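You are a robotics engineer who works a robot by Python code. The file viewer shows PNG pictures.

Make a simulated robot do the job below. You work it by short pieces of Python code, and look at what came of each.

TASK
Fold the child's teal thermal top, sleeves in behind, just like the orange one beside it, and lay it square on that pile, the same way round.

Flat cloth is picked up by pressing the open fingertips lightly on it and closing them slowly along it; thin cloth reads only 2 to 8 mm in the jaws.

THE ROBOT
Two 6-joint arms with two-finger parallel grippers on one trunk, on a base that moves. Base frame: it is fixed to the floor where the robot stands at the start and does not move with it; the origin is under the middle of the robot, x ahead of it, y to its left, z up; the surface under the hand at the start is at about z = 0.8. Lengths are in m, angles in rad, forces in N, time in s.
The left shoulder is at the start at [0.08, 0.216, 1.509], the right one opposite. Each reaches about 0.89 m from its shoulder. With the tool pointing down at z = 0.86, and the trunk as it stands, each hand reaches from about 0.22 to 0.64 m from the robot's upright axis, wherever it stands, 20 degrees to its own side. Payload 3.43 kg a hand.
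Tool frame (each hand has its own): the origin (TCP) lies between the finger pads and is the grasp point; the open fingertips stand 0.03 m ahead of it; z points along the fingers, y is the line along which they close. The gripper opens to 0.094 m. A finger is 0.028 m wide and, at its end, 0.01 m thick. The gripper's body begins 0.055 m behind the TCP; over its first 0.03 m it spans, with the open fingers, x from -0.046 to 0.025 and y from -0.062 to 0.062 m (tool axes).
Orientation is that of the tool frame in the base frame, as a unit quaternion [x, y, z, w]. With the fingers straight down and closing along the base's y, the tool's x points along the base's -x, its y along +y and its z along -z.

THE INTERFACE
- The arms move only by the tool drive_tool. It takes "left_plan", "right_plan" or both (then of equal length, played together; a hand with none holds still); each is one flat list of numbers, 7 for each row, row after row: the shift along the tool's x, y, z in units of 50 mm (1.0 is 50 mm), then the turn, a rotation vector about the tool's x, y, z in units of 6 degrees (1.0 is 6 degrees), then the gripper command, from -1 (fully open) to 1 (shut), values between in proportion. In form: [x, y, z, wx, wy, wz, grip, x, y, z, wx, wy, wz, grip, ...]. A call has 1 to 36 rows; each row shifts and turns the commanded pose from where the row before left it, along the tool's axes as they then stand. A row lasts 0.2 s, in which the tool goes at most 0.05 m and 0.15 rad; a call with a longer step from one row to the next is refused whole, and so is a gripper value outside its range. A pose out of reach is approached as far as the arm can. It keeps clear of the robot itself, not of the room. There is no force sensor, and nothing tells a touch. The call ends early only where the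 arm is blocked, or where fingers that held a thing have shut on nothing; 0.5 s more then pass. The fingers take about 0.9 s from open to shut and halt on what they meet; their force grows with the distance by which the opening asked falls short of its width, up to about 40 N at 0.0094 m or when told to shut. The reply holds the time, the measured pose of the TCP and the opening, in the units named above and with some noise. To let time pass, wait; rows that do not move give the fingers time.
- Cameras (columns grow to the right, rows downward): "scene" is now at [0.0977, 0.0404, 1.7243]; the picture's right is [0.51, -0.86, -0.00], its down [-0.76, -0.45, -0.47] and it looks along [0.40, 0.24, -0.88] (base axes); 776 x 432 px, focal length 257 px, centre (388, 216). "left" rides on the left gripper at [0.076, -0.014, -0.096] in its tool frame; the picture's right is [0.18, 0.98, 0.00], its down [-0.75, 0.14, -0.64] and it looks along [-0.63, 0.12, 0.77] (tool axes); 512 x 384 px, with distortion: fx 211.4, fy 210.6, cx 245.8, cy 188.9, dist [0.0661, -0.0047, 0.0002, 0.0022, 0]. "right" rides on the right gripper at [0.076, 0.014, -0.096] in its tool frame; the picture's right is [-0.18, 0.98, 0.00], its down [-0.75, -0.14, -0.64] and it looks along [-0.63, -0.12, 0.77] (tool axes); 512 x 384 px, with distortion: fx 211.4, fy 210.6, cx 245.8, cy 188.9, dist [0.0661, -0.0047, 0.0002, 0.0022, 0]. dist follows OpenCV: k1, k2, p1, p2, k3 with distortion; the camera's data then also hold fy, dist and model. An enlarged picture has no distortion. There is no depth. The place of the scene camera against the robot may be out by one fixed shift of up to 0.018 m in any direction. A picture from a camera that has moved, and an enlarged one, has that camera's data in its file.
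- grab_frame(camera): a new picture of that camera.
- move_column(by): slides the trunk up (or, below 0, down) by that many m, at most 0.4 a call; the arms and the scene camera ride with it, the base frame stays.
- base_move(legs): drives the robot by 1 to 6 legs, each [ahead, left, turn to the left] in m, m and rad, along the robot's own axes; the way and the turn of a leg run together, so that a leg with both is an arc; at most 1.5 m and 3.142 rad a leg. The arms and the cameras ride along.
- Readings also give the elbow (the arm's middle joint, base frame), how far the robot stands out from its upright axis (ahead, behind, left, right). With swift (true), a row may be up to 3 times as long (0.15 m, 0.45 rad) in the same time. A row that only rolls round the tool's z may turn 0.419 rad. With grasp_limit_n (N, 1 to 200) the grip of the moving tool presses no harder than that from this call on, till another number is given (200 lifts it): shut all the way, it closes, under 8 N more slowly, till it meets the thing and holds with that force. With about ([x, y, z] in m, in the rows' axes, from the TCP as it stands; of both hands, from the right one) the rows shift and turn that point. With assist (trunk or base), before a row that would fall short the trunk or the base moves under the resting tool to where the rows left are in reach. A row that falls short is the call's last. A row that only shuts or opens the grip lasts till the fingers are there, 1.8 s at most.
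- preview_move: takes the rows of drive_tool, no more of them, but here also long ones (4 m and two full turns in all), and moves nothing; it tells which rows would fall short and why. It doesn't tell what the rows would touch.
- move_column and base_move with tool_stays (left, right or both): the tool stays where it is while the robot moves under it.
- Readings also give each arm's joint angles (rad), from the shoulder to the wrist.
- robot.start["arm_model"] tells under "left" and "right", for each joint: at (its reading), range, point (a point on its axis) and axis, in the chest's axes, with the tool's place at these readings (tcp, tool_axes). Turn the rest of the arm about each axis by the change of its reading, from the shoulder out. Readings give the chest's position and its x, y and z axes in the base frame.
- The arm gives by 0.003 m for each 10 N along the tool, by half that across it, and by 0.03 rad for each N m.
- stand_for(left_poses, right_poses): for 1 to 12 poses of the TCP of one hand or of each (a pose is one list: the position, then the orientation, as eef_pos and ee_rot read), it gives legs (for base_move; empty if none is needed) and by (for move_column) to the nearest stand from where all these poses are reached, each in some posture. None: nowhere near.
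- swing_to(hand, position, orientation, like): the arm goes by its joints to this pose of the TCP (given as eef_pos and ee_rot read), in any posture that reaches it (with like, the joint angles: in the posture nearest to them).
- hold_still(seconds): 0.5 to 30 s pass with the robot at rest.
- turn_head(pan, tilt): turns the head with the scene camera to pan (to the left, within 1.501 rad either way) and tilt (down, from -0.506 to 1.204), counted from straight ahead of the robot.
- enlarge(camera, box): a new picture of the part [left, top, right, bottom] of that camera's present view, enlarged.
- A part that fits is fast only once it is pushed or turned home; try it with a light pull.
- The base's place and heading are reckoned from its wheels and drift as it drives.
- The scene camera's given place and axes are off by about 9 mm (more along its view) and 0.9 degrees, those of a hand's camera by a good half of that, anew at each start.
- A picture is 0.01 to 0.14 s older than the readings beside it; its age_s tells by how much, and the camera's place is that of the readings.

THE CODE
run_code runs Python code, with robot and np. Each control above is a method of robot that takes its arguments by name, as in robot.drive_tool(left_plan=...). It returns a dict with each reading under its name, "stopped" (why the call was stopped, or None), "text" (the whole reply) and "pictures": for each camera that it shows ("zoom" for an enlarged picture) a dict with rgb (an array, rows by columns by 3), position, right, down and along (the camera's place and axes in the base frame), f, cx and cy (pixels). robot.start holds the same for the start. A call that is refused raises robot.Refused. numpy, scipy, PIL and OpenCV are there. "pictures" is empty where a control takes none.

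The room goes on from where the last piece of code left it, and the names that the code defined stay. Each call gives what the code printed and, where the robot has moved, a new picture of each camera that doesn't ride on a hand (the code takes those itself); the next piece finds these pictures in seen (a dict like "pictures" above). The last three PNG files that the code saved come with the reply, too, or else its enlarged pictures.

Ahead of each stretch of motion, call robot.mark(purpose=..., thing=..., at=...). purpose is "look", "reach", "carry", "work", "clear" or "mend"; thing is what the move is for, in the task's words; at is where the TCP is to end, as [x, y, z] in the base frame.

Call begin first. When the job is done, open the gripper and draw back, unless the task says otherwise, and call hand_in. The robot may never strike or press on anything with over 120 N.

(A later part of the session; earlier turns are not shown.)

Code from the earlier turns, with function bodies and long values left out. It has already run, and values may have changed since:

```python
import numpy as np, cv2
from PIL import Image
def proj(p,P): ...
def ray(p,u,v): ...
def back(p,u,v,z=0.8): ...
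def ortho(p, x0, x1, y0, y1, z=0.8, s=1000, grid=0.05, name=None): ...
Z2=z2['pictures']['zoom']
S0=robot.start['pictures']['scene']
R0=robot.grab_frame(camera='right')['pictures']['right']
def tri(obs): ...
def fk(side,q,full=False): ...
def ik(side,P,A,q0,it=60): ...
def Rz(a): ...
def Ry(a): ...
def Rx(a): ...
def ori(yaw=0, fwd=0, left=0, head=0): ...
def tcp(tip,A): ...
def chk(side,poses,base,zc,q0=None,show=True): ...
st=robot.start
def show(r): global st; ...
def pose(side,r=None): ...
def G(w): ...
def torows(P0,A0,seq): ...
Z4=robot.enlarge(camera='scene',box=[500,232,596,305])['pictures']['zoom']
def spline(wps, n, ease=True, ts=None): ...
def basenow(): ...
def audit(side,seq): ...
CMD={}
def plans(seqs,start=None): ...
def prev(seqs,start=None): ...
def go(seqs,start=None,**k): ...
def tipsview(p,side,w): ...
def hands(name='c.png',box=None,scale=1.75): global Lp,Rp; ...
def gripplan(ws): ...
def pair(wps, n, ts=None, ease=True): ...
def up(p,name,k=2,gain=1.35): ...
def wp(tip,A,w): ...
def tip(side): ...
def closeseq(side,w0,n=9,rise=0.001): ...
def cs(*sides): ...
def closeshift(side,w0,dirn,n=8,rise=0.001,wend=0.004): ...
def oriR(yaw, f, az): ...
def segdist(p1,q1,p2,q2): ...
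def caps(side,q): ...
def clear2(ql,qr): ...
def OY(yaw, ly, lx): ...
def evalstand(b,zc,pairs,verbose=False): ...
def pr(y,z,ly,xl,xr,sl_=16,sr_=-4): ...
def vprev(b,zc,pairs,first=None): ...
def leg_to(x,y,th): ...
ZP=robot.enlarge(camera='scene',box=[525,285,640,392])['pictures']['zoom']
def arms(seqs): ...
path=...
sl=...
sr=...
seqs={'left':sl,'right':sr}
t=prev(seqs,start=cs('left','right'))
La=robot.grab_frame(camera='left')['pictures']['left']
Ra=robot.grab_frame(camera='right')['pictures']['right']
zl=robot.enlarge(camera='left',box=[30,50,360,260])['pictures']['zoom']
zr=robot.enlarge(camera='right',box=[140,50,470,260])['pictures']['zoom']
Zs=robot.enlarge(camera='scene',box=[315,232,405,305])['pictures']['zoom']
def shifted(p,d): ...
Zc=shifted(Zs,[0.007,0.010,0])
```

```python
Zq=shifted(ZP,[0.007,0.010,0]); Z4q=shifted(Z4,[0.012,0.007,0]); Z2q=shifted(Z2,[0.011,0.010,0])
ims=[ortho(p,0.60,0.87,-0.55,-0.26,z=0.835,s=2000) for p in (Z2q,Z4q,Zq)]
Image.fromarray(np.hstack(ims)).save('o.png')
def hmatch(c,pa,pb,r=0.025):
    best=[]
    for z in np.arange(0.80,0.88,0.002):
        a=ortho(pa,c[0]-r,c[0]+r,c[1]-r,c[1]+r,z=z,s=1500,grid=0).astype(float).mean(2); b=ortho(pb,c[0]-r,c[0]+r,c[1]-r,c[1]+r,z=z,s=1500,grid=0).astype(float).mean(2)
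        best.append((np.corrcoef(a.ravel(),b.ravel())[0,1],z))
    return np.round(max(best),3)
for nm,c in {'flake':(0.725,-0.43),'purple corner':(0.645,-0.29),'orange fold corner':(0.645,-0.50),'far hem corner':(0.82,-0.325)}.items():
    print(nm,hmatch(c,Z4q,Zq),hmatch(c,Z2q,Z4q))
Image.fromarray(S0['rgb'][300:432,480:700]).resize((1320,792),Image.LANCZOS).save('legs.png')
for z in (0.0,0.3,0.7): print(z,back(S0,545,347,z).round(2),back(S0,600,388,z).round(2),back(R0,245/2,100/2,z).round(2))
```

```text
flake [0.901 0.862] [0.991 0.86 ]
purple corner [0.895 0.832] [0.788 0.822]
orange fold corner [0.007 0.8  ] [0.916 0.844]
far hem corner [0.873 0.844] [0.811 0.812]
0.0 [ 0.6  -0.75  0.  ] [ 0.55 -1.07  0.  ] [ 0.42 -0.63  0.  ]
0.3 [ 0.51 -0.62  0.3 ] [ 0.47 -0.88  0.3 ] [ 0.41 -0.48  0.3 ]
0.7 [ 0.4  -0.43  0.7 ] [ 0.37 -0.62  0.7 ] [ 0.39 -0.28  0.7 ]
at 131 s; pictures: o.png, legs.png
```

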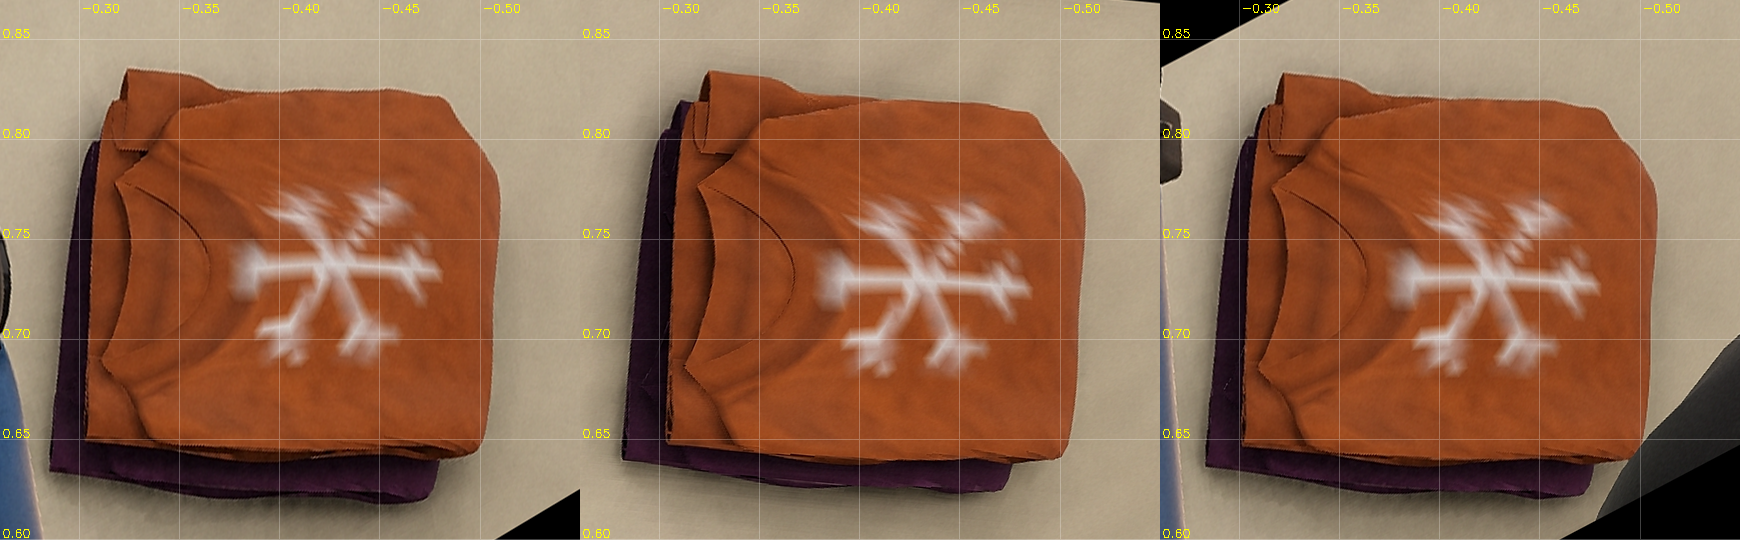

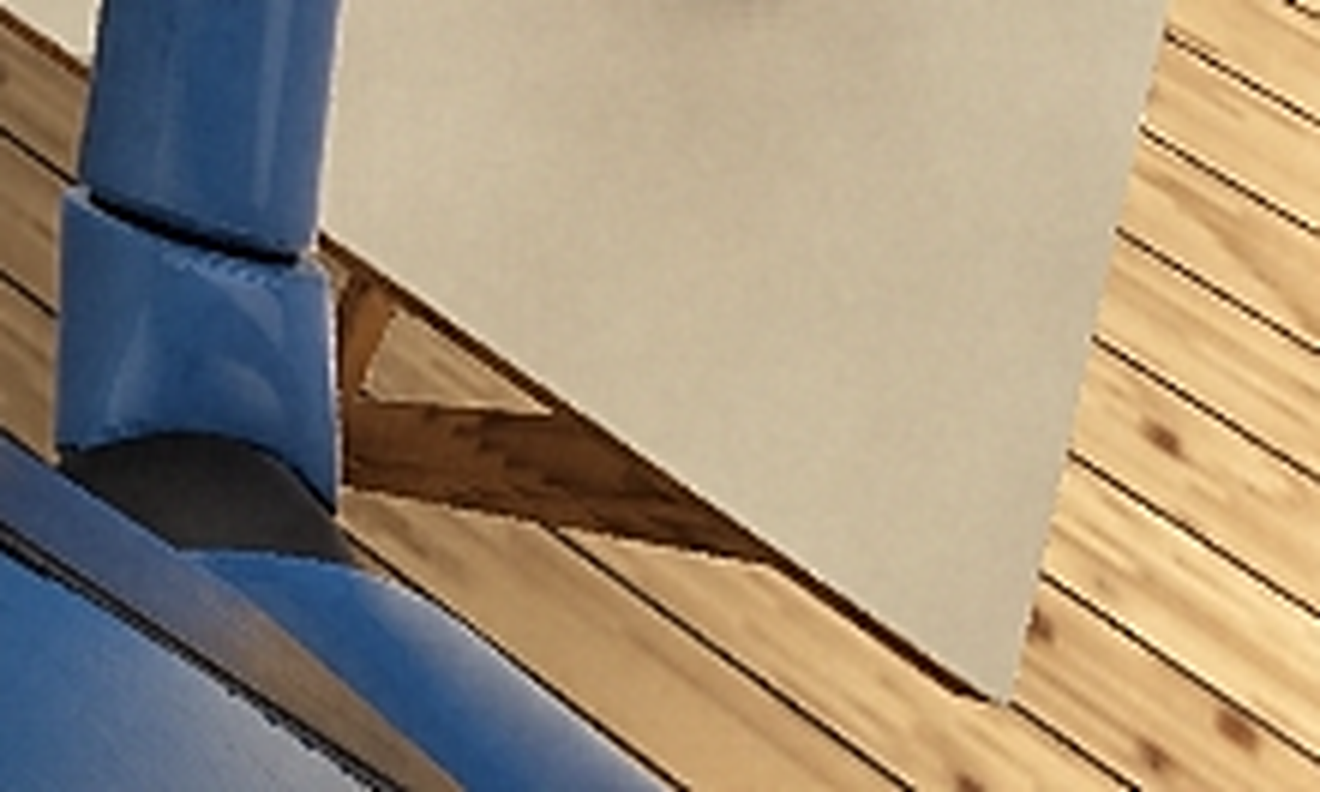

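```python
robot.mark(purpose='clear',thing='shoulders of the teal thermal top',at=[0.53,0.33,0.93])
show(robot.drive_tool(left_plan=gripplan([0.03]),right_plan=gripplan([0.03])))
WE=0.076
def low(lp,A,w):
    # pose from the inner edge of the lower fingertip
    yv=A[:,1] if A[2,1]>0 else -A[:,1]
    return (tcp(np.array(lp,float)+yv*w/2,A),A,G(w))
EL=OY(0,40,22); ER=OY(180,40,-8)
Pl,Al=pose('left'); Pr,Ar=pose('right'); tl,tr=tip('left'),tip('right')
ts=[0,1,2.2,4,5.2]
sl=spline([(Pl,Al,G(.03)),wp(tl-0.03*Al[:,2],Al,.036),wp([0.54,0.31,0.90],OY(0,22,20),.05),wp([0.552,0.245,0.885],OY(0,35,22),WE),low([0.558,0.212,0.825],EL,WE)],14,ts=ts)
sr=spline([(Pr,Ar,G(.03)),wp(tr-0.03*Ar[:,2],Ar,.036),wp([0.66,0.31,0.90],OY(180,22,-2),.05),wp([0.653,0.245,0.885],OY(180,35,-7),WE),low([0.648,0.212,0.825],ER,WE)],14,ts=ts)
seqs={'left':sl,'right':sr}
arms(seqs); t=prev(seqs)
if 'every row is in reach' in t:
    robot.mark(purpose='reach',thing='fold edge of the teal thermal top',at=list(sl[-1][0]))
    go(seqs)
    hands('c.png')
    Zs=robot.enlarge(camera='scene',box=[315,232,405,305])['pictures']['zoom']; up(Zs,'z.png',2,1.5)
    a=ortho(Lp,0.45,0.75,0.17,0.48,z=0.815,s=2400); b=ortho(Rp,0.45,0.75,0.17,0.48,z=0.815,s=2400)
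    Image.fromarray(np.hstack([a,b])).save('o.png')
```

```text
stopped None; clock 131.9; left_eef_pos [0.5288, 0.3502, 0.8716]; left_width 0.03; right_eef_pos [0.6599, 0.3515, 0.8698]; right_width 0.0302; robot x, y, heading [0.1956, -0.0138, 0.534]; chest position [0.1971, -0.012, 1.4584]; left_elbow [0.155, 0.214, 1.094]; right_elbow [0.502, 0.046, 1.184]; 
min arm gap 0.017 torso 0.025
left max ik err 0.0000 min elbow z 1.094 max dq 0.10 q end [-0.88 -0.04  1.47 -0.79 -1.32  0.36] min tip z 0.849
right max ik err 0.0001 min elbow z 1.104 max dq 0.15 q end [-0.15  0.13  1.32  0.68 -1.17 -2.69] min tip z 0.846
left rows 14 max step 0.43 max turn 0.054
right rows 14 max step 0.44 max turn 0.058
every row is in reach
left rows 14 max step 0.43 max turn 0.054
right rows 14 max step 0.44 max turn 0.058
stopped None; clock 136.5; left_eef_pos [0.5467, 0.2233, 0.8704]; left_width 0.0749; right_eef_pos [0.6524, 0.2225, 0.8723]; right_width 0.0752; robot x, y, heading [0.1956, -0.0139, 0.534]; chest position [0.1971, -0.0122, 1.4584]; left_elbow [0.179, 0.206, 1.095]; right_elbow [0.44, -0.104, 1.104]; 
left off mm [-0.1  0.1 -0.3] deg [-0.3 -0.1  0.3]
right off mm [0.2 0.5 0.1] deg [-0.3  0.1 -0.2]
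at 136 s; pictures: scene, c.png, z.png, o.png
```

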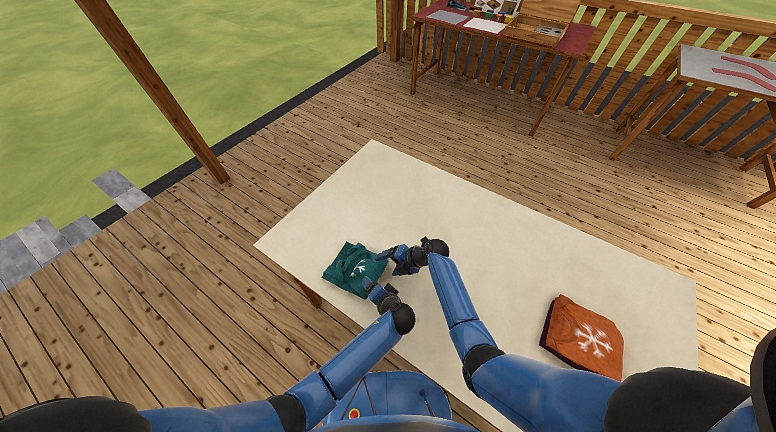

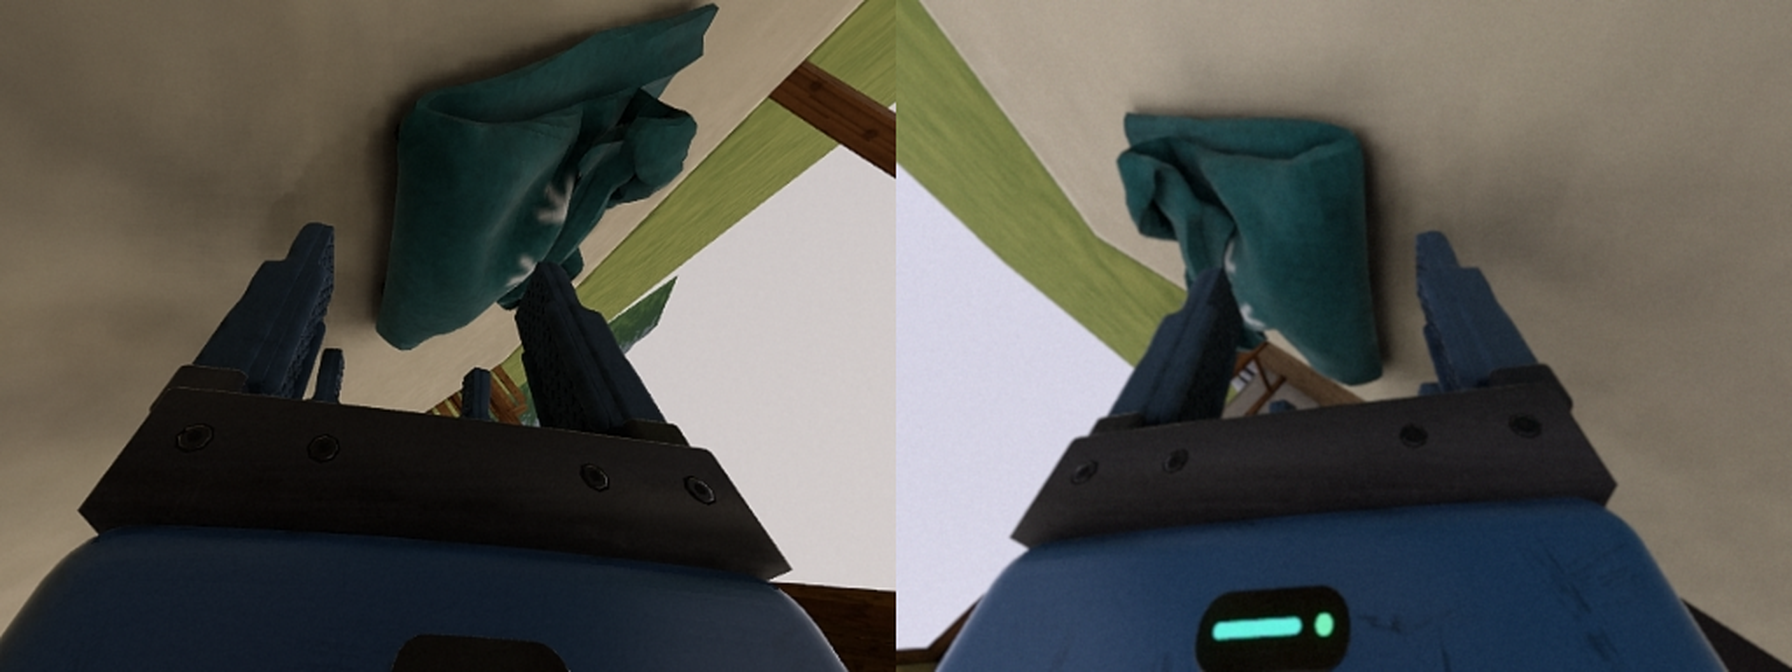

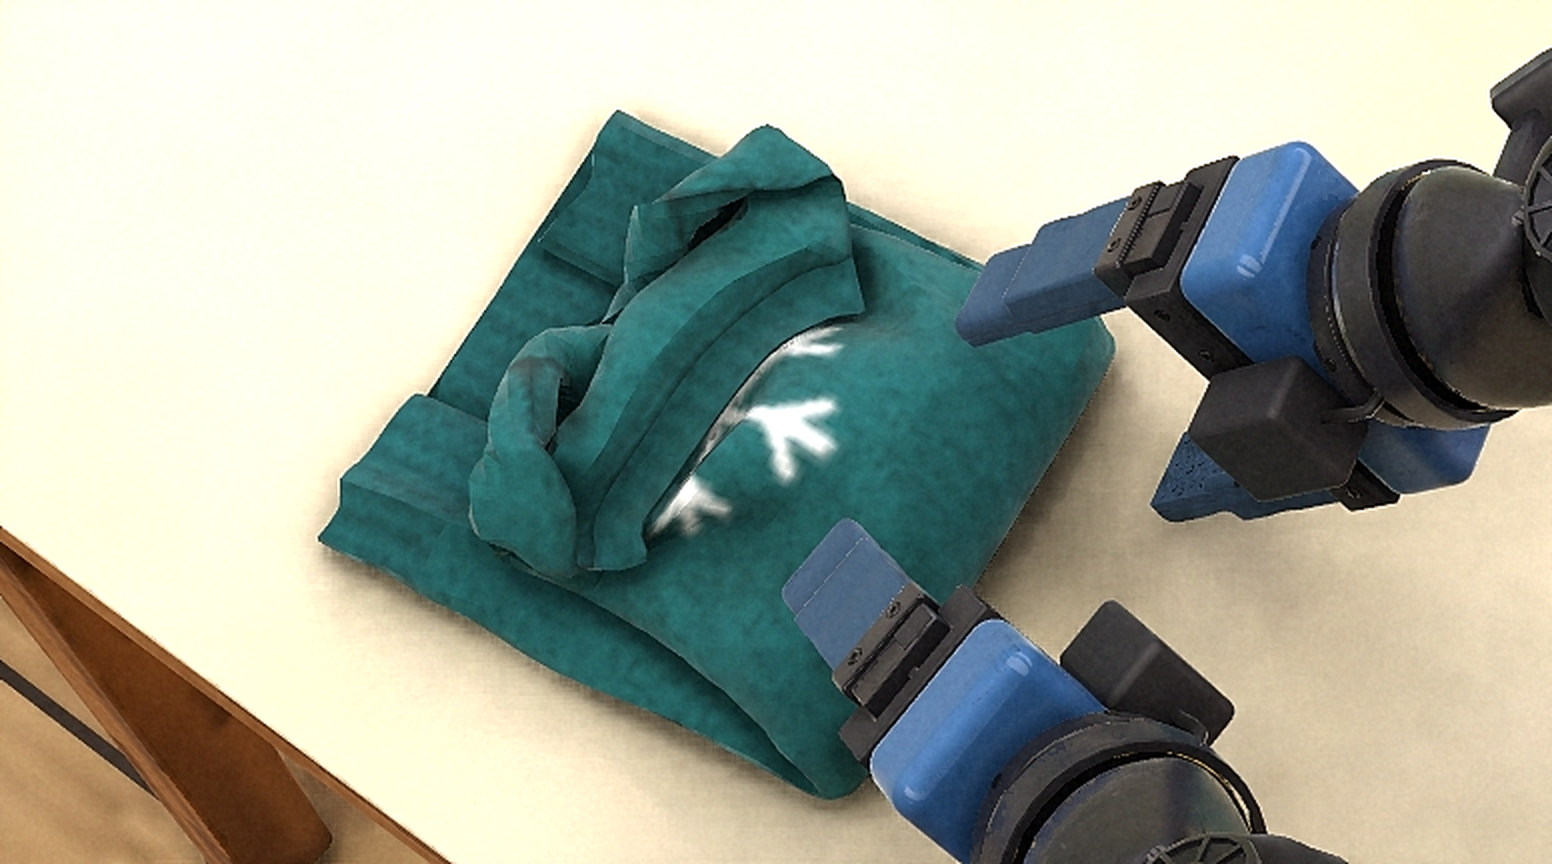

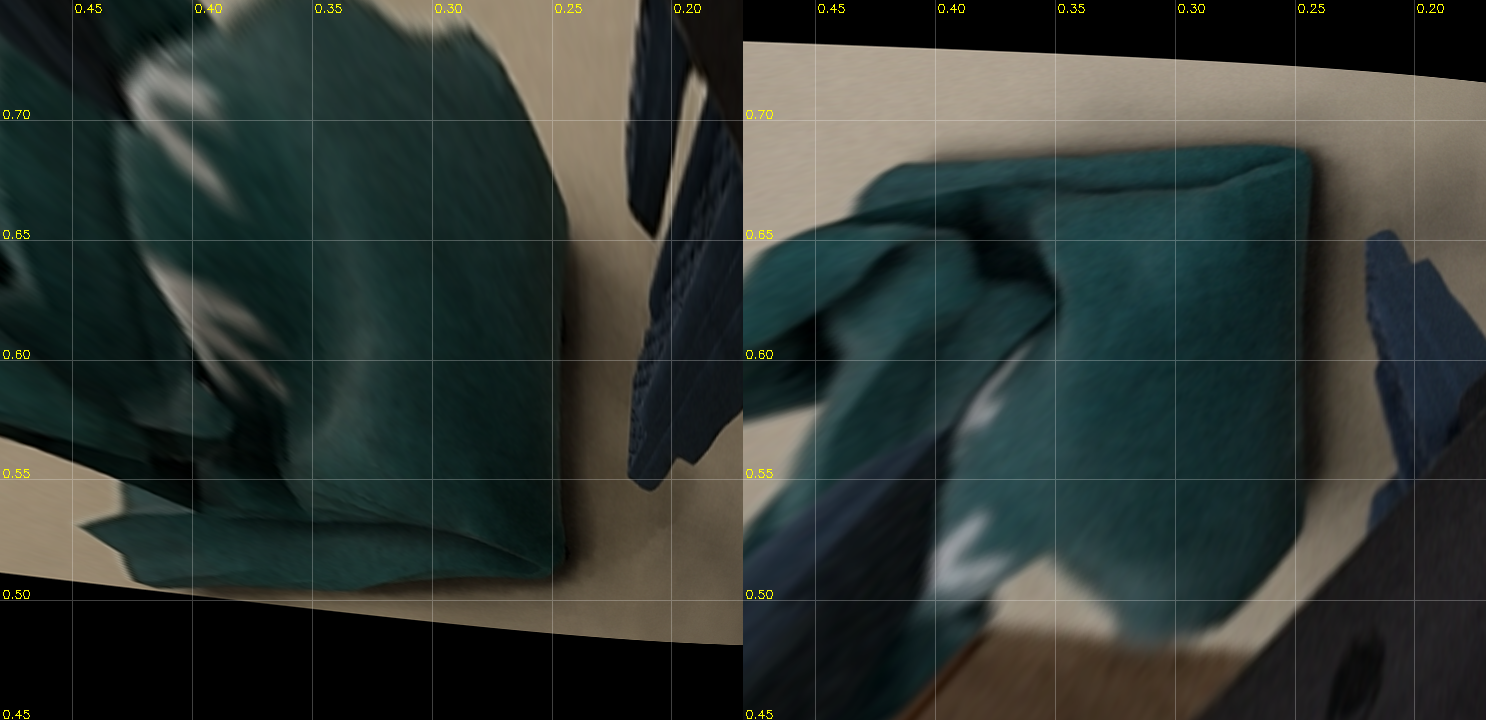

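```python
sl=spline([(*pose('left'),G(WE)),low([0.559,0.232,0.8100],EL,WE),low([0.559,0.261,0.8095],EL,WE)],8)
sr=spline([(*pose('right'),G(WE)),low([0.647,0.232,0.8085],ER,WE),low([0.647,0.261,0.8078],ER,WE)],8)
seqs={'left':sl,'right':sr}
arms(seqs); t=prev(seqs)
if 'every row is in reach' in t:
    go(seqs)
    hands('c.png',box=[110,20,410,245])
    Zs=robot.enlarge(camera='scene',box=[315,232,405,305])['pictures']['zoom']; up(Zs,'z.png',2,1.5)
```

```text
min arm gap 0.015 torso 0.026
left max ik err 0.0001 min elbow z 1.095 max dq 0.03 q end [-0.74 -0.06  1.45 -0.79 -1.19  0.29] min tip z 0.834
right max ik err 0.0001 min elbow z 1.105 max dq 0.04 q end [-0.24  0.24  1.11  0.69 -1.04 -2.68] min tip z 0.832
left rows 8 max step 0.18 max turn 0.003
right rows 8 max step 0.18 max turn 0.002
every row is in reach
left rows 8 max step 0.18 max turn 0.003
right rows 8 max step 0.18 max turn 0.002
stopped None; clock 138.6; left_eef_pos [0.547, 0.2705, 0.8558]; left_width 0.0749; right_eef_pos [0.6506, 0.2702, 0.8553]; right_width 0.0752; robot x, y, heading [0.1956, -0.0139, 0.534]; chest position [0.1965, -0.0131, 1.4584]; left_elbow [0.1709, 0.211, 1.095]; right_elbow [0.463, -0.072, 1.115]; 
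left off mm [-0.8 -1.7  0.6] deg [-0.3  0.4 -0.1]
right off mm [-0.6 -0.8  0.3] deg [ 0.5 -0.2 -0.1]
at 139 s; pictures: scene, c.png, z.png
```

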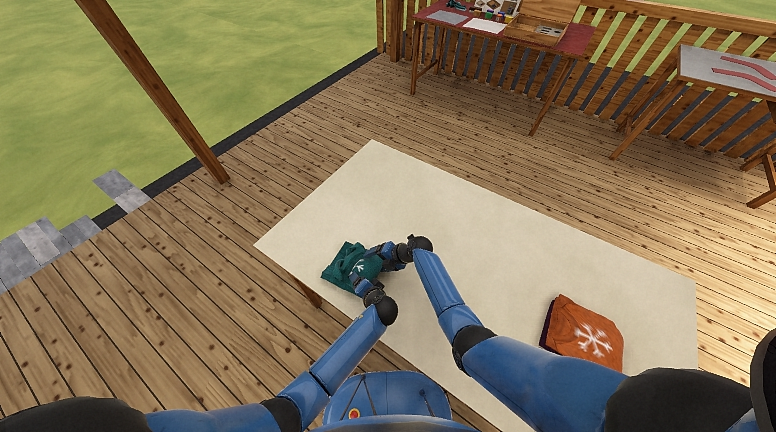

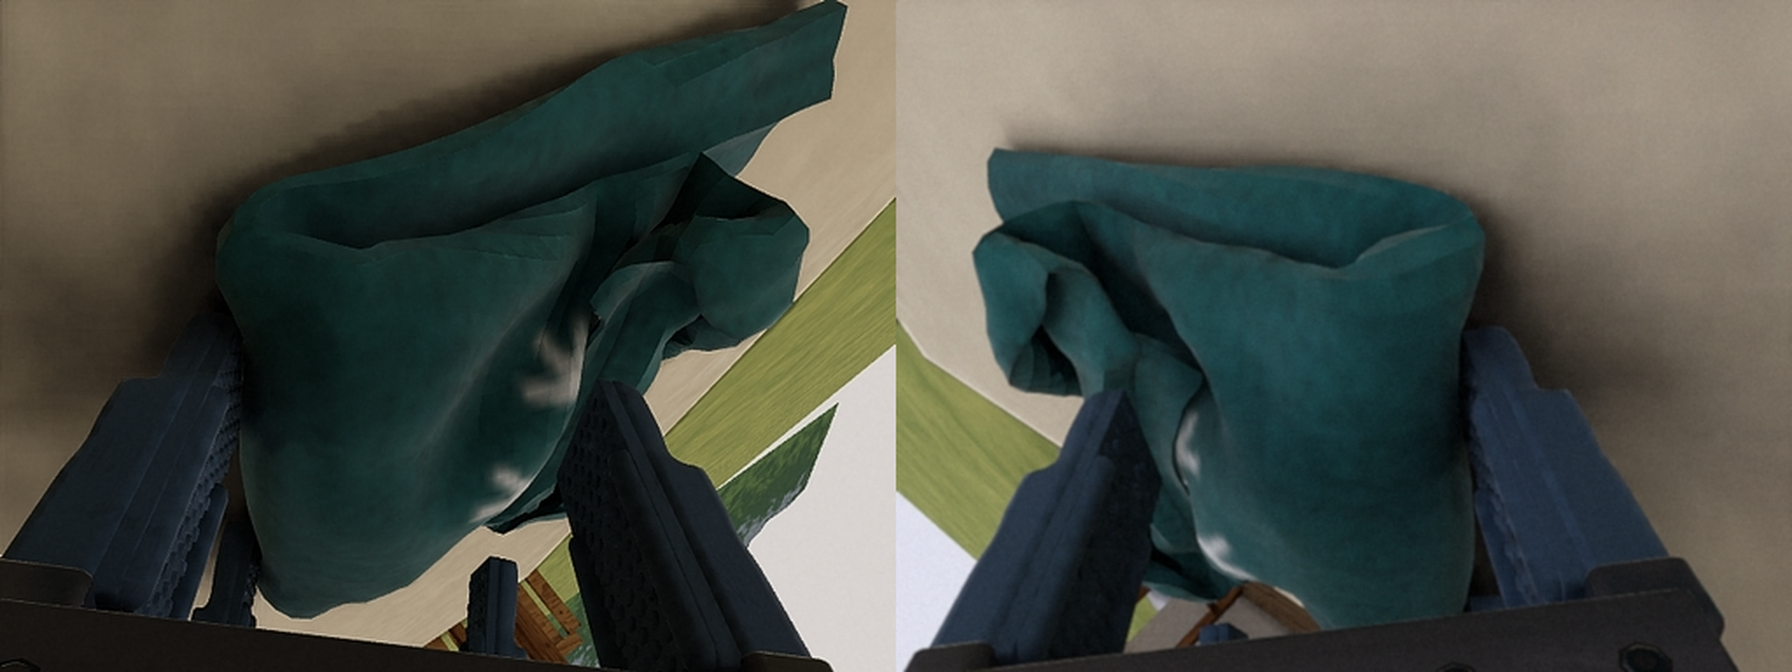

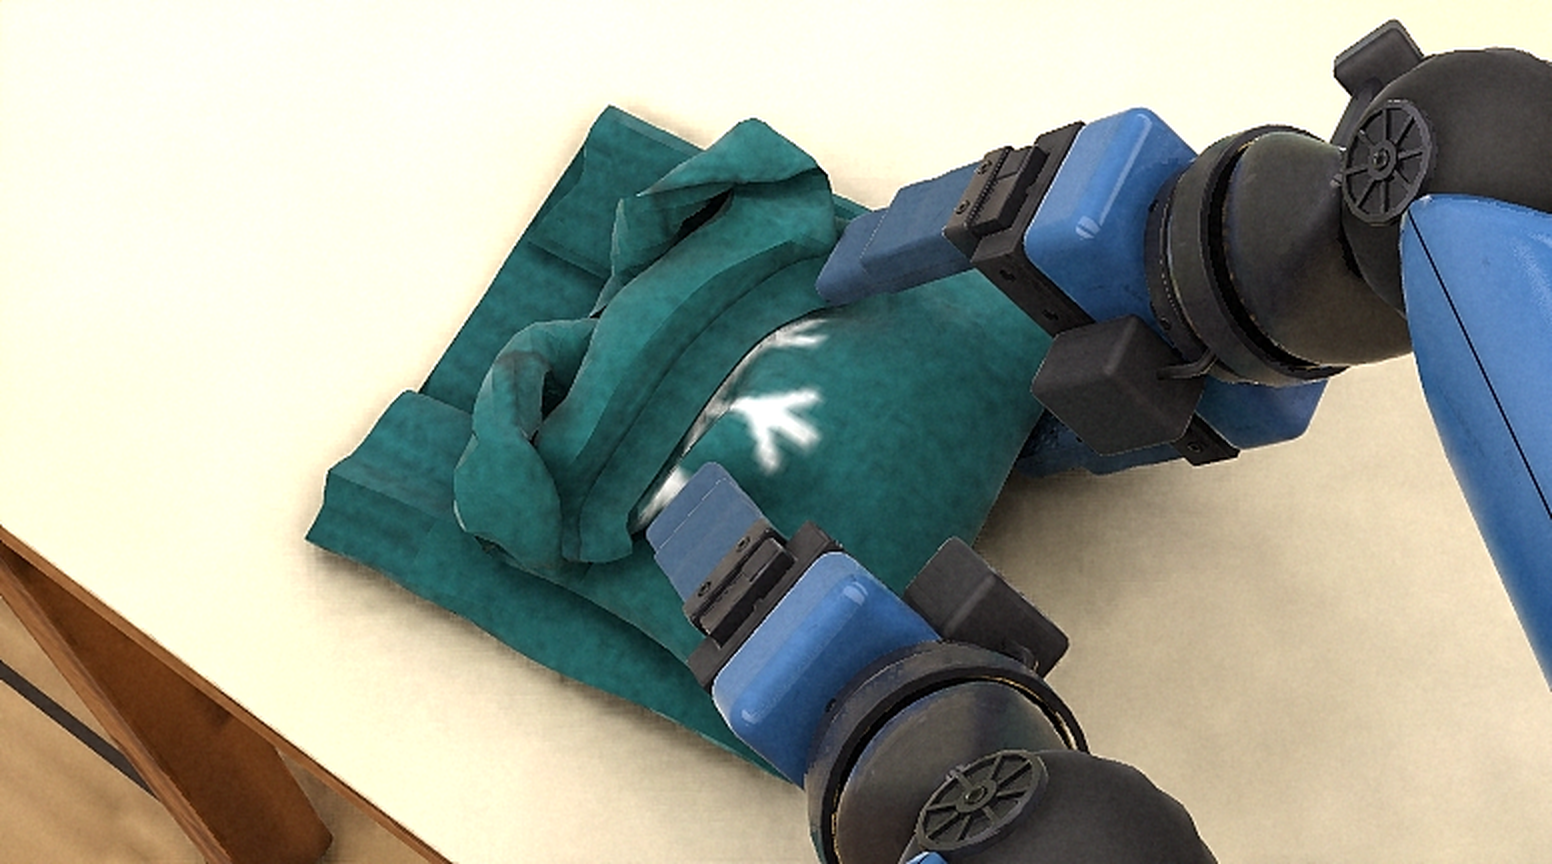

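```python
def clampseq(x,z0,yaw,lx,n=12):
    ws=list(np.linspace(WE,0.012,n+1)[1:])+[0,0]
    out=[]; wprev=WE
    for i,w in enumerate(ws):
        k=min(1,(i+1)/n); A=OY(yaw,40+5*k,lx)
        P,_,_=low([x,0.261+0.010*k,z0+0.0012*k],A,max(wprev,0.016)); wprev=w
        out.append((P,A,G(w)))
    return out
seqs={'left':clampseq(0.559,0.8098,0,22),'right':clampseq(0.647,0.8080,180,-8)}
arms(seqs); t=prev(seqs,start=cs('left','right'))
if 'every row is in reach' in t:
    robot.mark(purpose='work',thing='clamp the fold edge of the teal thermal top',at=list(seqs['left'][-1][0]))
    go(seqs,start=cs('left','right'))
    hands('c.png',box=[110,20,410,245])
    Zs=robot.enlarge(camera='scene',box=[315,232,405,305])['pictures']['zoom']; up(Zs,'z.png',2,1.5)
```

```text
min arm gap 0.015 torso 0.025
left max ik err 0.0001 min elbow z 1.095 max dq 0.02 q end [-0.81 -0.01  1.29 -0.9  -1.2   0.43] min tip z 0.817
right max ik err 0.0001 min elbow z 1.114 max dq 0.02 q end [-0.19  0.22  1.03  0.84 -0.98 -2.87] min tip z 0.815
left rows 14 max step 0.05 max turn 0.007
right rows 14 max step 0.05 max turn 0.007
every row is in reach
left rows 14 max step 0.05 max turn 0.007
right rows 14 max step 0.05 max turn 0.007
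stopped None; clock 142.5; left_eef_pos [0.5478, 0.2573, 0.8363]; left_width 0.0106; right_eef_pos [0.651, 0.256, 0.8374]; right_width 0.0101; robot x, y, heading [0.1956, -0.0139, 0.534]; chest position [0.1966, -0.0124, 1.4584]; left_elbow [0.188, 0.204, 1.096]; right_elbow [0.461, -0.081, 1.113]; 
left off mm [ 0.   0.3 -0. ] deg [ 0.5  0.  -0.4]
right off mm [-0.2  0.3  1.5] deg [ 0.8  0.  -0.1]
at 145 s; pictures: scene, c.png, z.png
```

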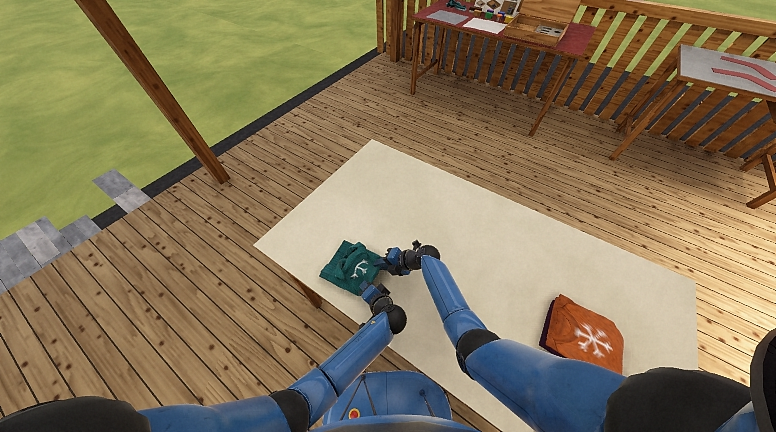

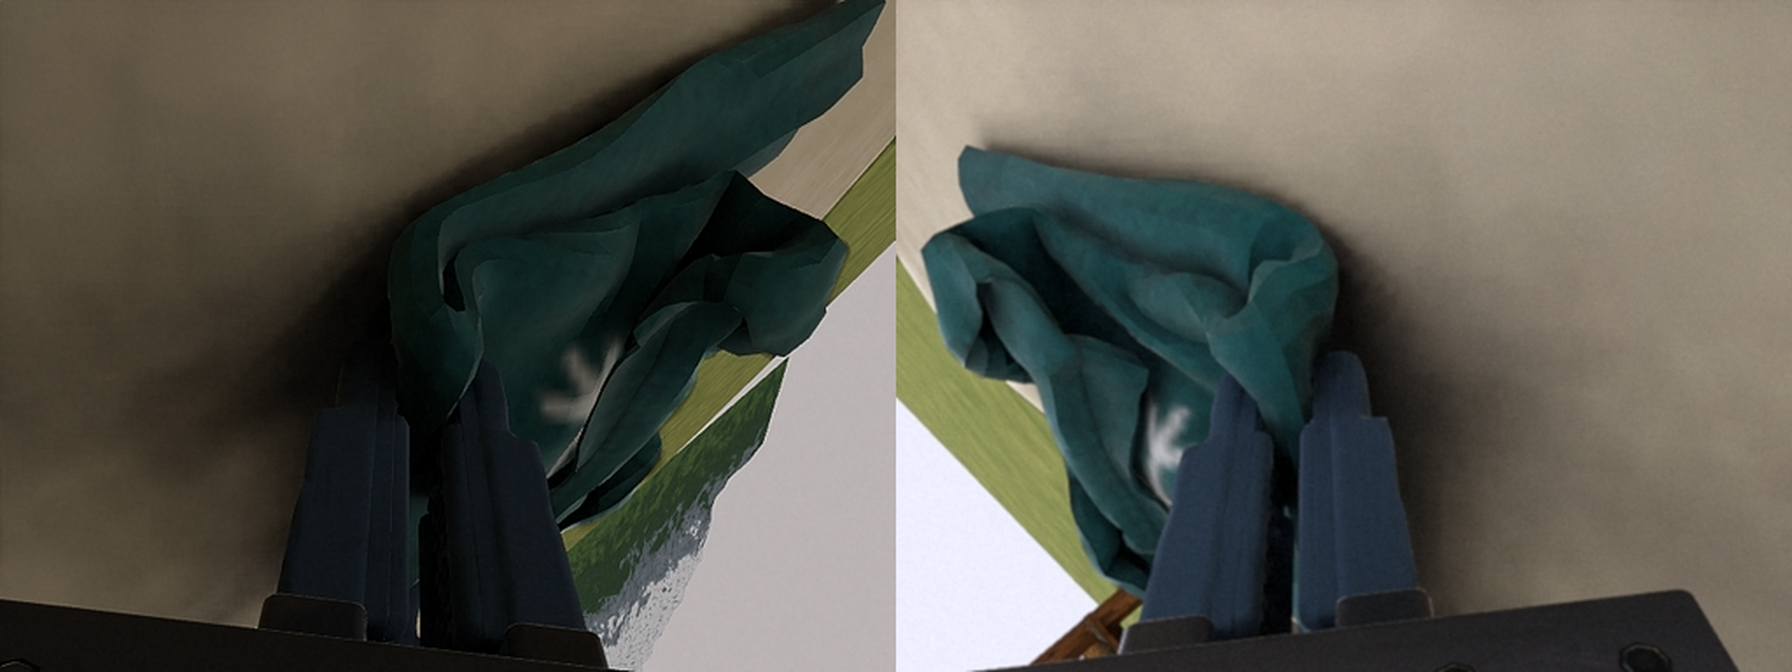

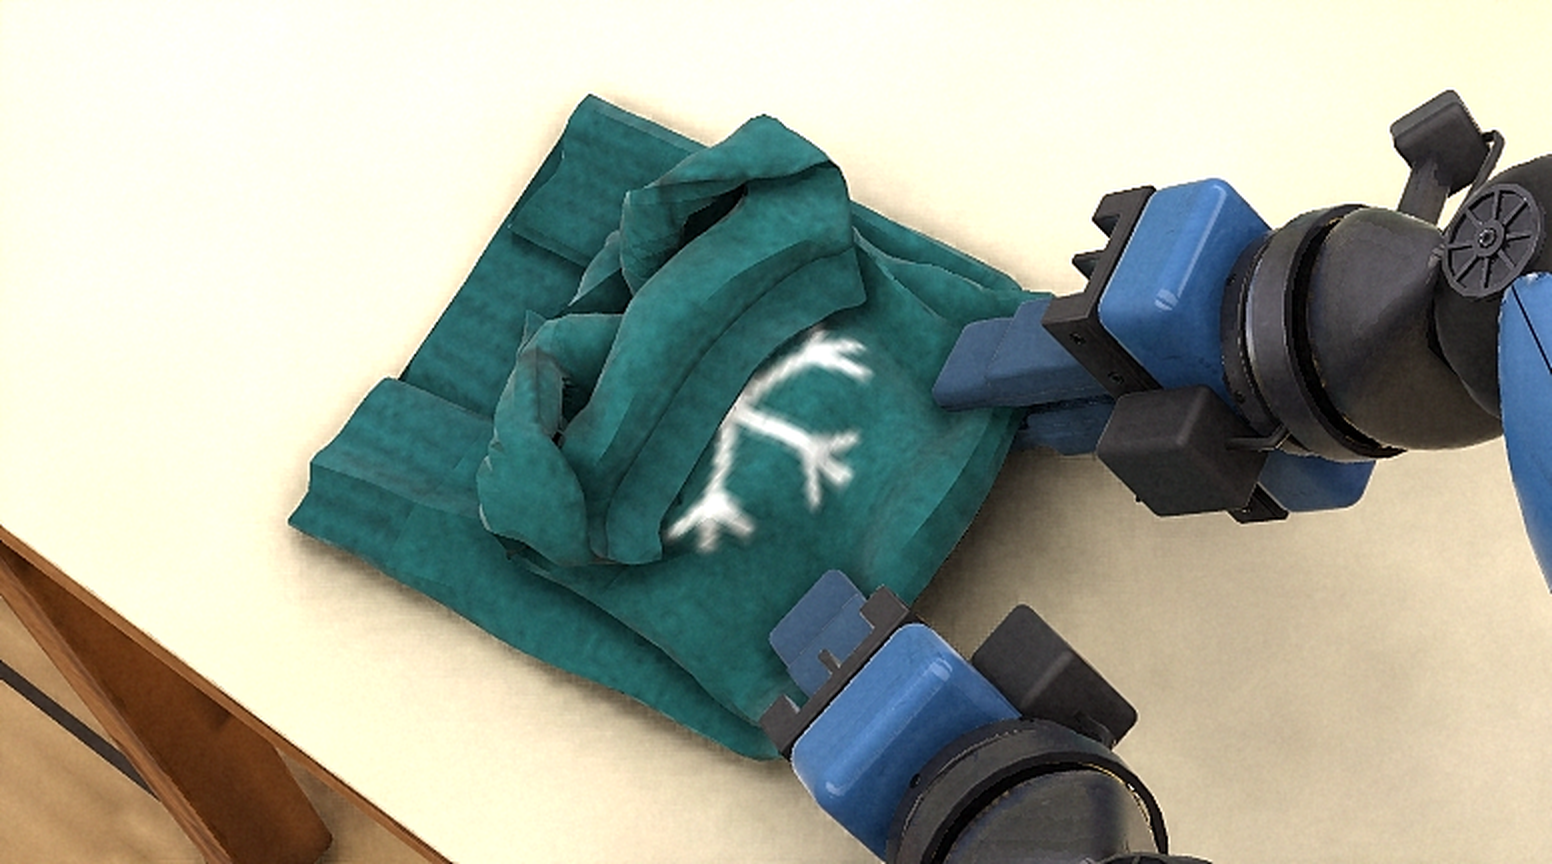

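```python
tl,tr=tip('left'),tip('right'); print(tl,tr)
path=[(0.285,0.87,43),(0.315,0.95,40),(0.335,1.02,40),(0.33,1.07,40)]
sl=spline([(*CMD['left'][:2],1)]+[wp([tl[0],y,z],OY(0,ly,23),None) for y,z,ly in path],18)
sr=spline([(*CMD['right'][:2],1)]+[wp([tr[0],y,z],OY(180,ly,-7),None) for y,z,ly in path],18)
seqs={'left':sl,'right':sr}
arms(seqs); t=prev(seqs,start=cs('left','right'))
if 'every row is in reach' in t:
    robot.mark(purpose='carry',thing='folded teal thermal top',at=list(sl[-1][0]))
    go(seqs,start=cs('left','right'))
    hands('c.png')
    Zs=robot.enlarge(camera='scene',box=[290,200,430,310])['pictures']['zoom']; up(Zs,'z.png',2,1.5)
```

```text
[0.55916294 0.27706346 0.816799  ] [0.64686525 0.2772971  0.81667954]
min arm gap 0.015 torso 0.026
left max ik err 0.0001 min elbow z 1.094 max dq 0.08 q end [-0.61 -0.03  2.17 -0.67 -1.66 -0.31] min tip z 0.823
right max ik err 0.0001 min elbow z 1.108 max dq 0.08 q end [-0.31  0.34  1.73  0.54 -1.59 -2.2 ] min tip z 0.821
left rows 18 max step 0.33 max turn 0.012
right rows 18 max step 0.34 max turn 0.011
every row is in reach
left rows 18 max step 0.33 max turn 0.012
right rows 18 max step 0.34 max turn 0.011
stopped None; clock 151.6; left_eef_pos [0.5482, 0.3114, 1.0908]; left_width 0.0104; right_eef_pos [0.6503, 0.3093, 1.0929]; right_width 0.0099; robot x, y, heading [0.1956, -0.0139, 0.534]; chest position [0.1973, -0.012, 1.4584]; left_elbow [0.18, 0.212, 1.095]; right_elbow [0.478, -0.044, 1.128]; 
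left off mm [ 0.8 -0.8 -0.4] deg [ 0.3  0.  -0.3]
right off mm [-0.2 -1.6  0.1] deg [0.6 0.2 0.1]
at 154 s; pictures: scene, c.png, z.png
```

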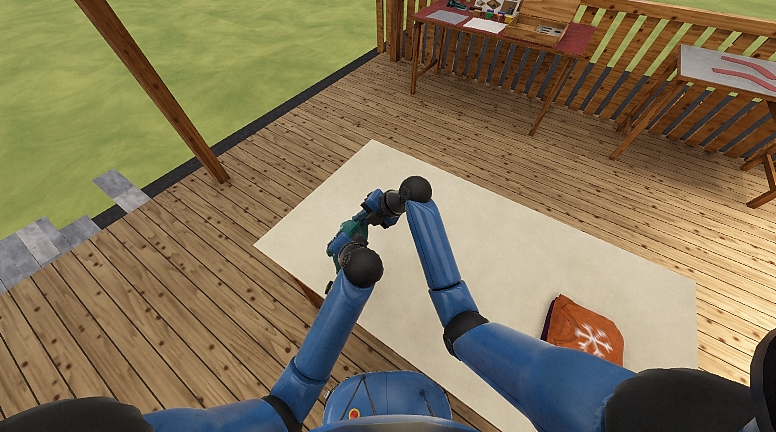

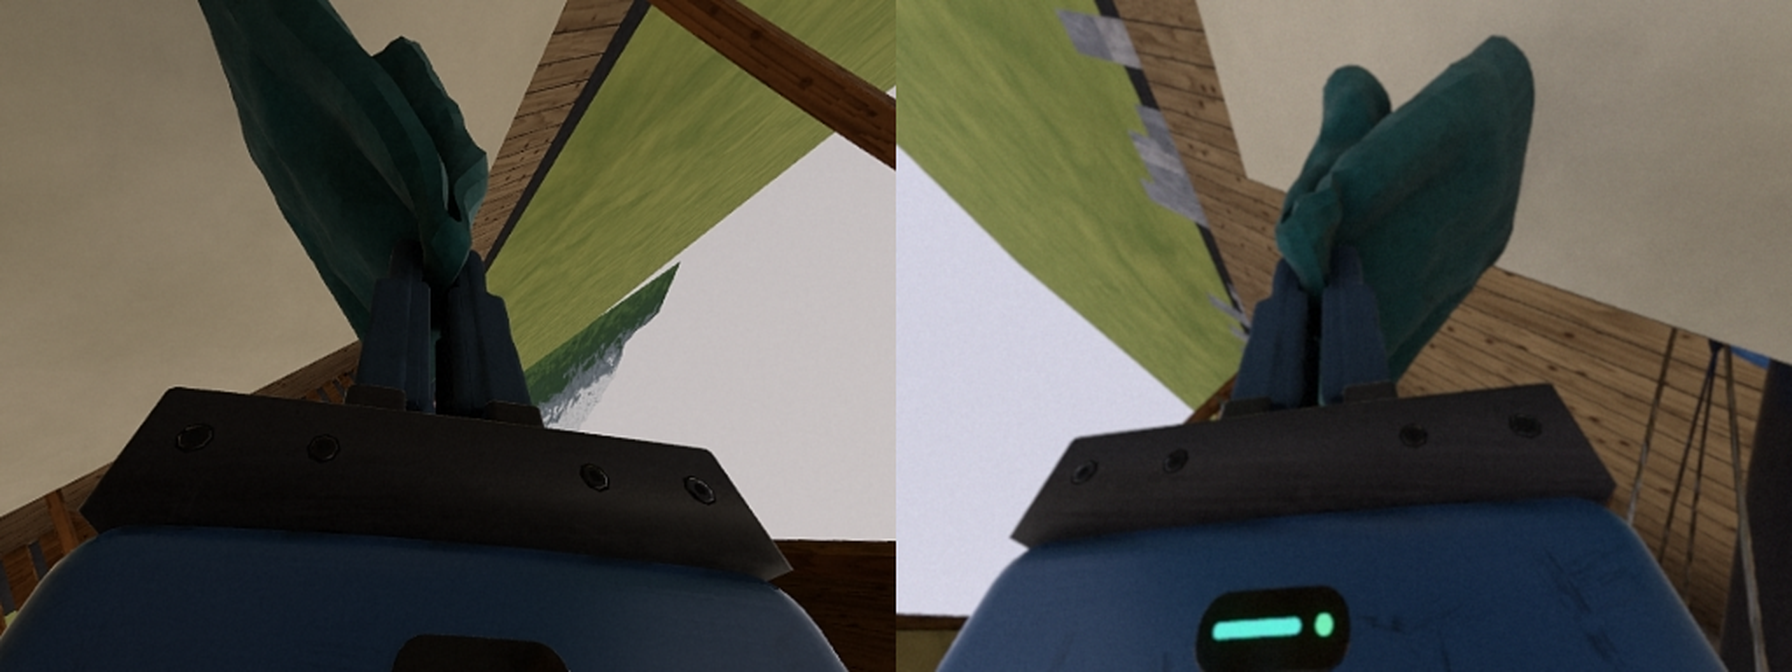

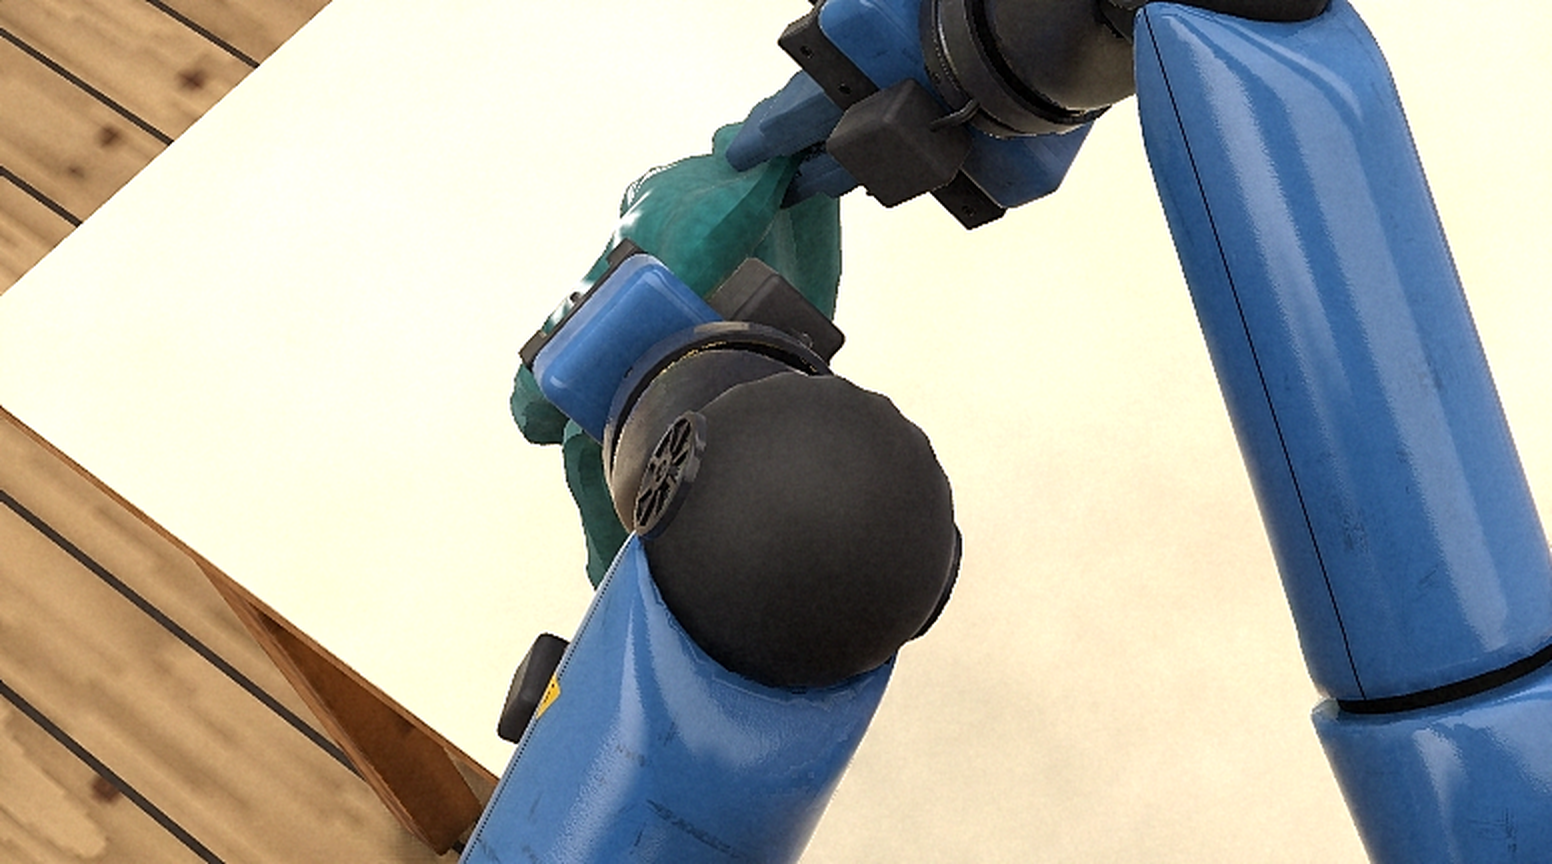

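```python
zl=robot.enlarge(camera='left',box=[90,0,330,180])['pictures']['zoom']; zr=robot.enlarge(camera='right',box=[170,0,410,180])['pictures']['zoom']
up(zl,'zl.png',2,2.3); up(zr,'zr.png',2,2.0)
Lp=robot.grab_frame(camera='left')['pictures']['left']; Rp=robot.grab_frame(camera='right')['pictures']['right']
def atx(p,u,v,x):
    d=ray(p,u,v); return (p['position']+d*(x-p['position'][0])/d[0]).round(3)
print('R chest end',atx(Rp,(1350-896)/1.75,66/1.75,0.67),atx(Rp,(1350-896)/1.75,66/1.75,0.65))
print('R hem end',atx(Rp,(1500-896)/1.75,37/1.75,0.68))
print('L chest end',atx(Lp,402/1.75,37/1.75,0.525),atx(Lp,402/1.75,37/1.75,0.54))
```

```text
R chest end [0.67  0.43  0.913] [0.65  0.485 0.844]
R hem end [0.68  0.334 0.912]
L chest end [0.525 0.368 0.986] [0.54  0.387 0.962]
at 158 s; pictures: zl.png, zr.png
```

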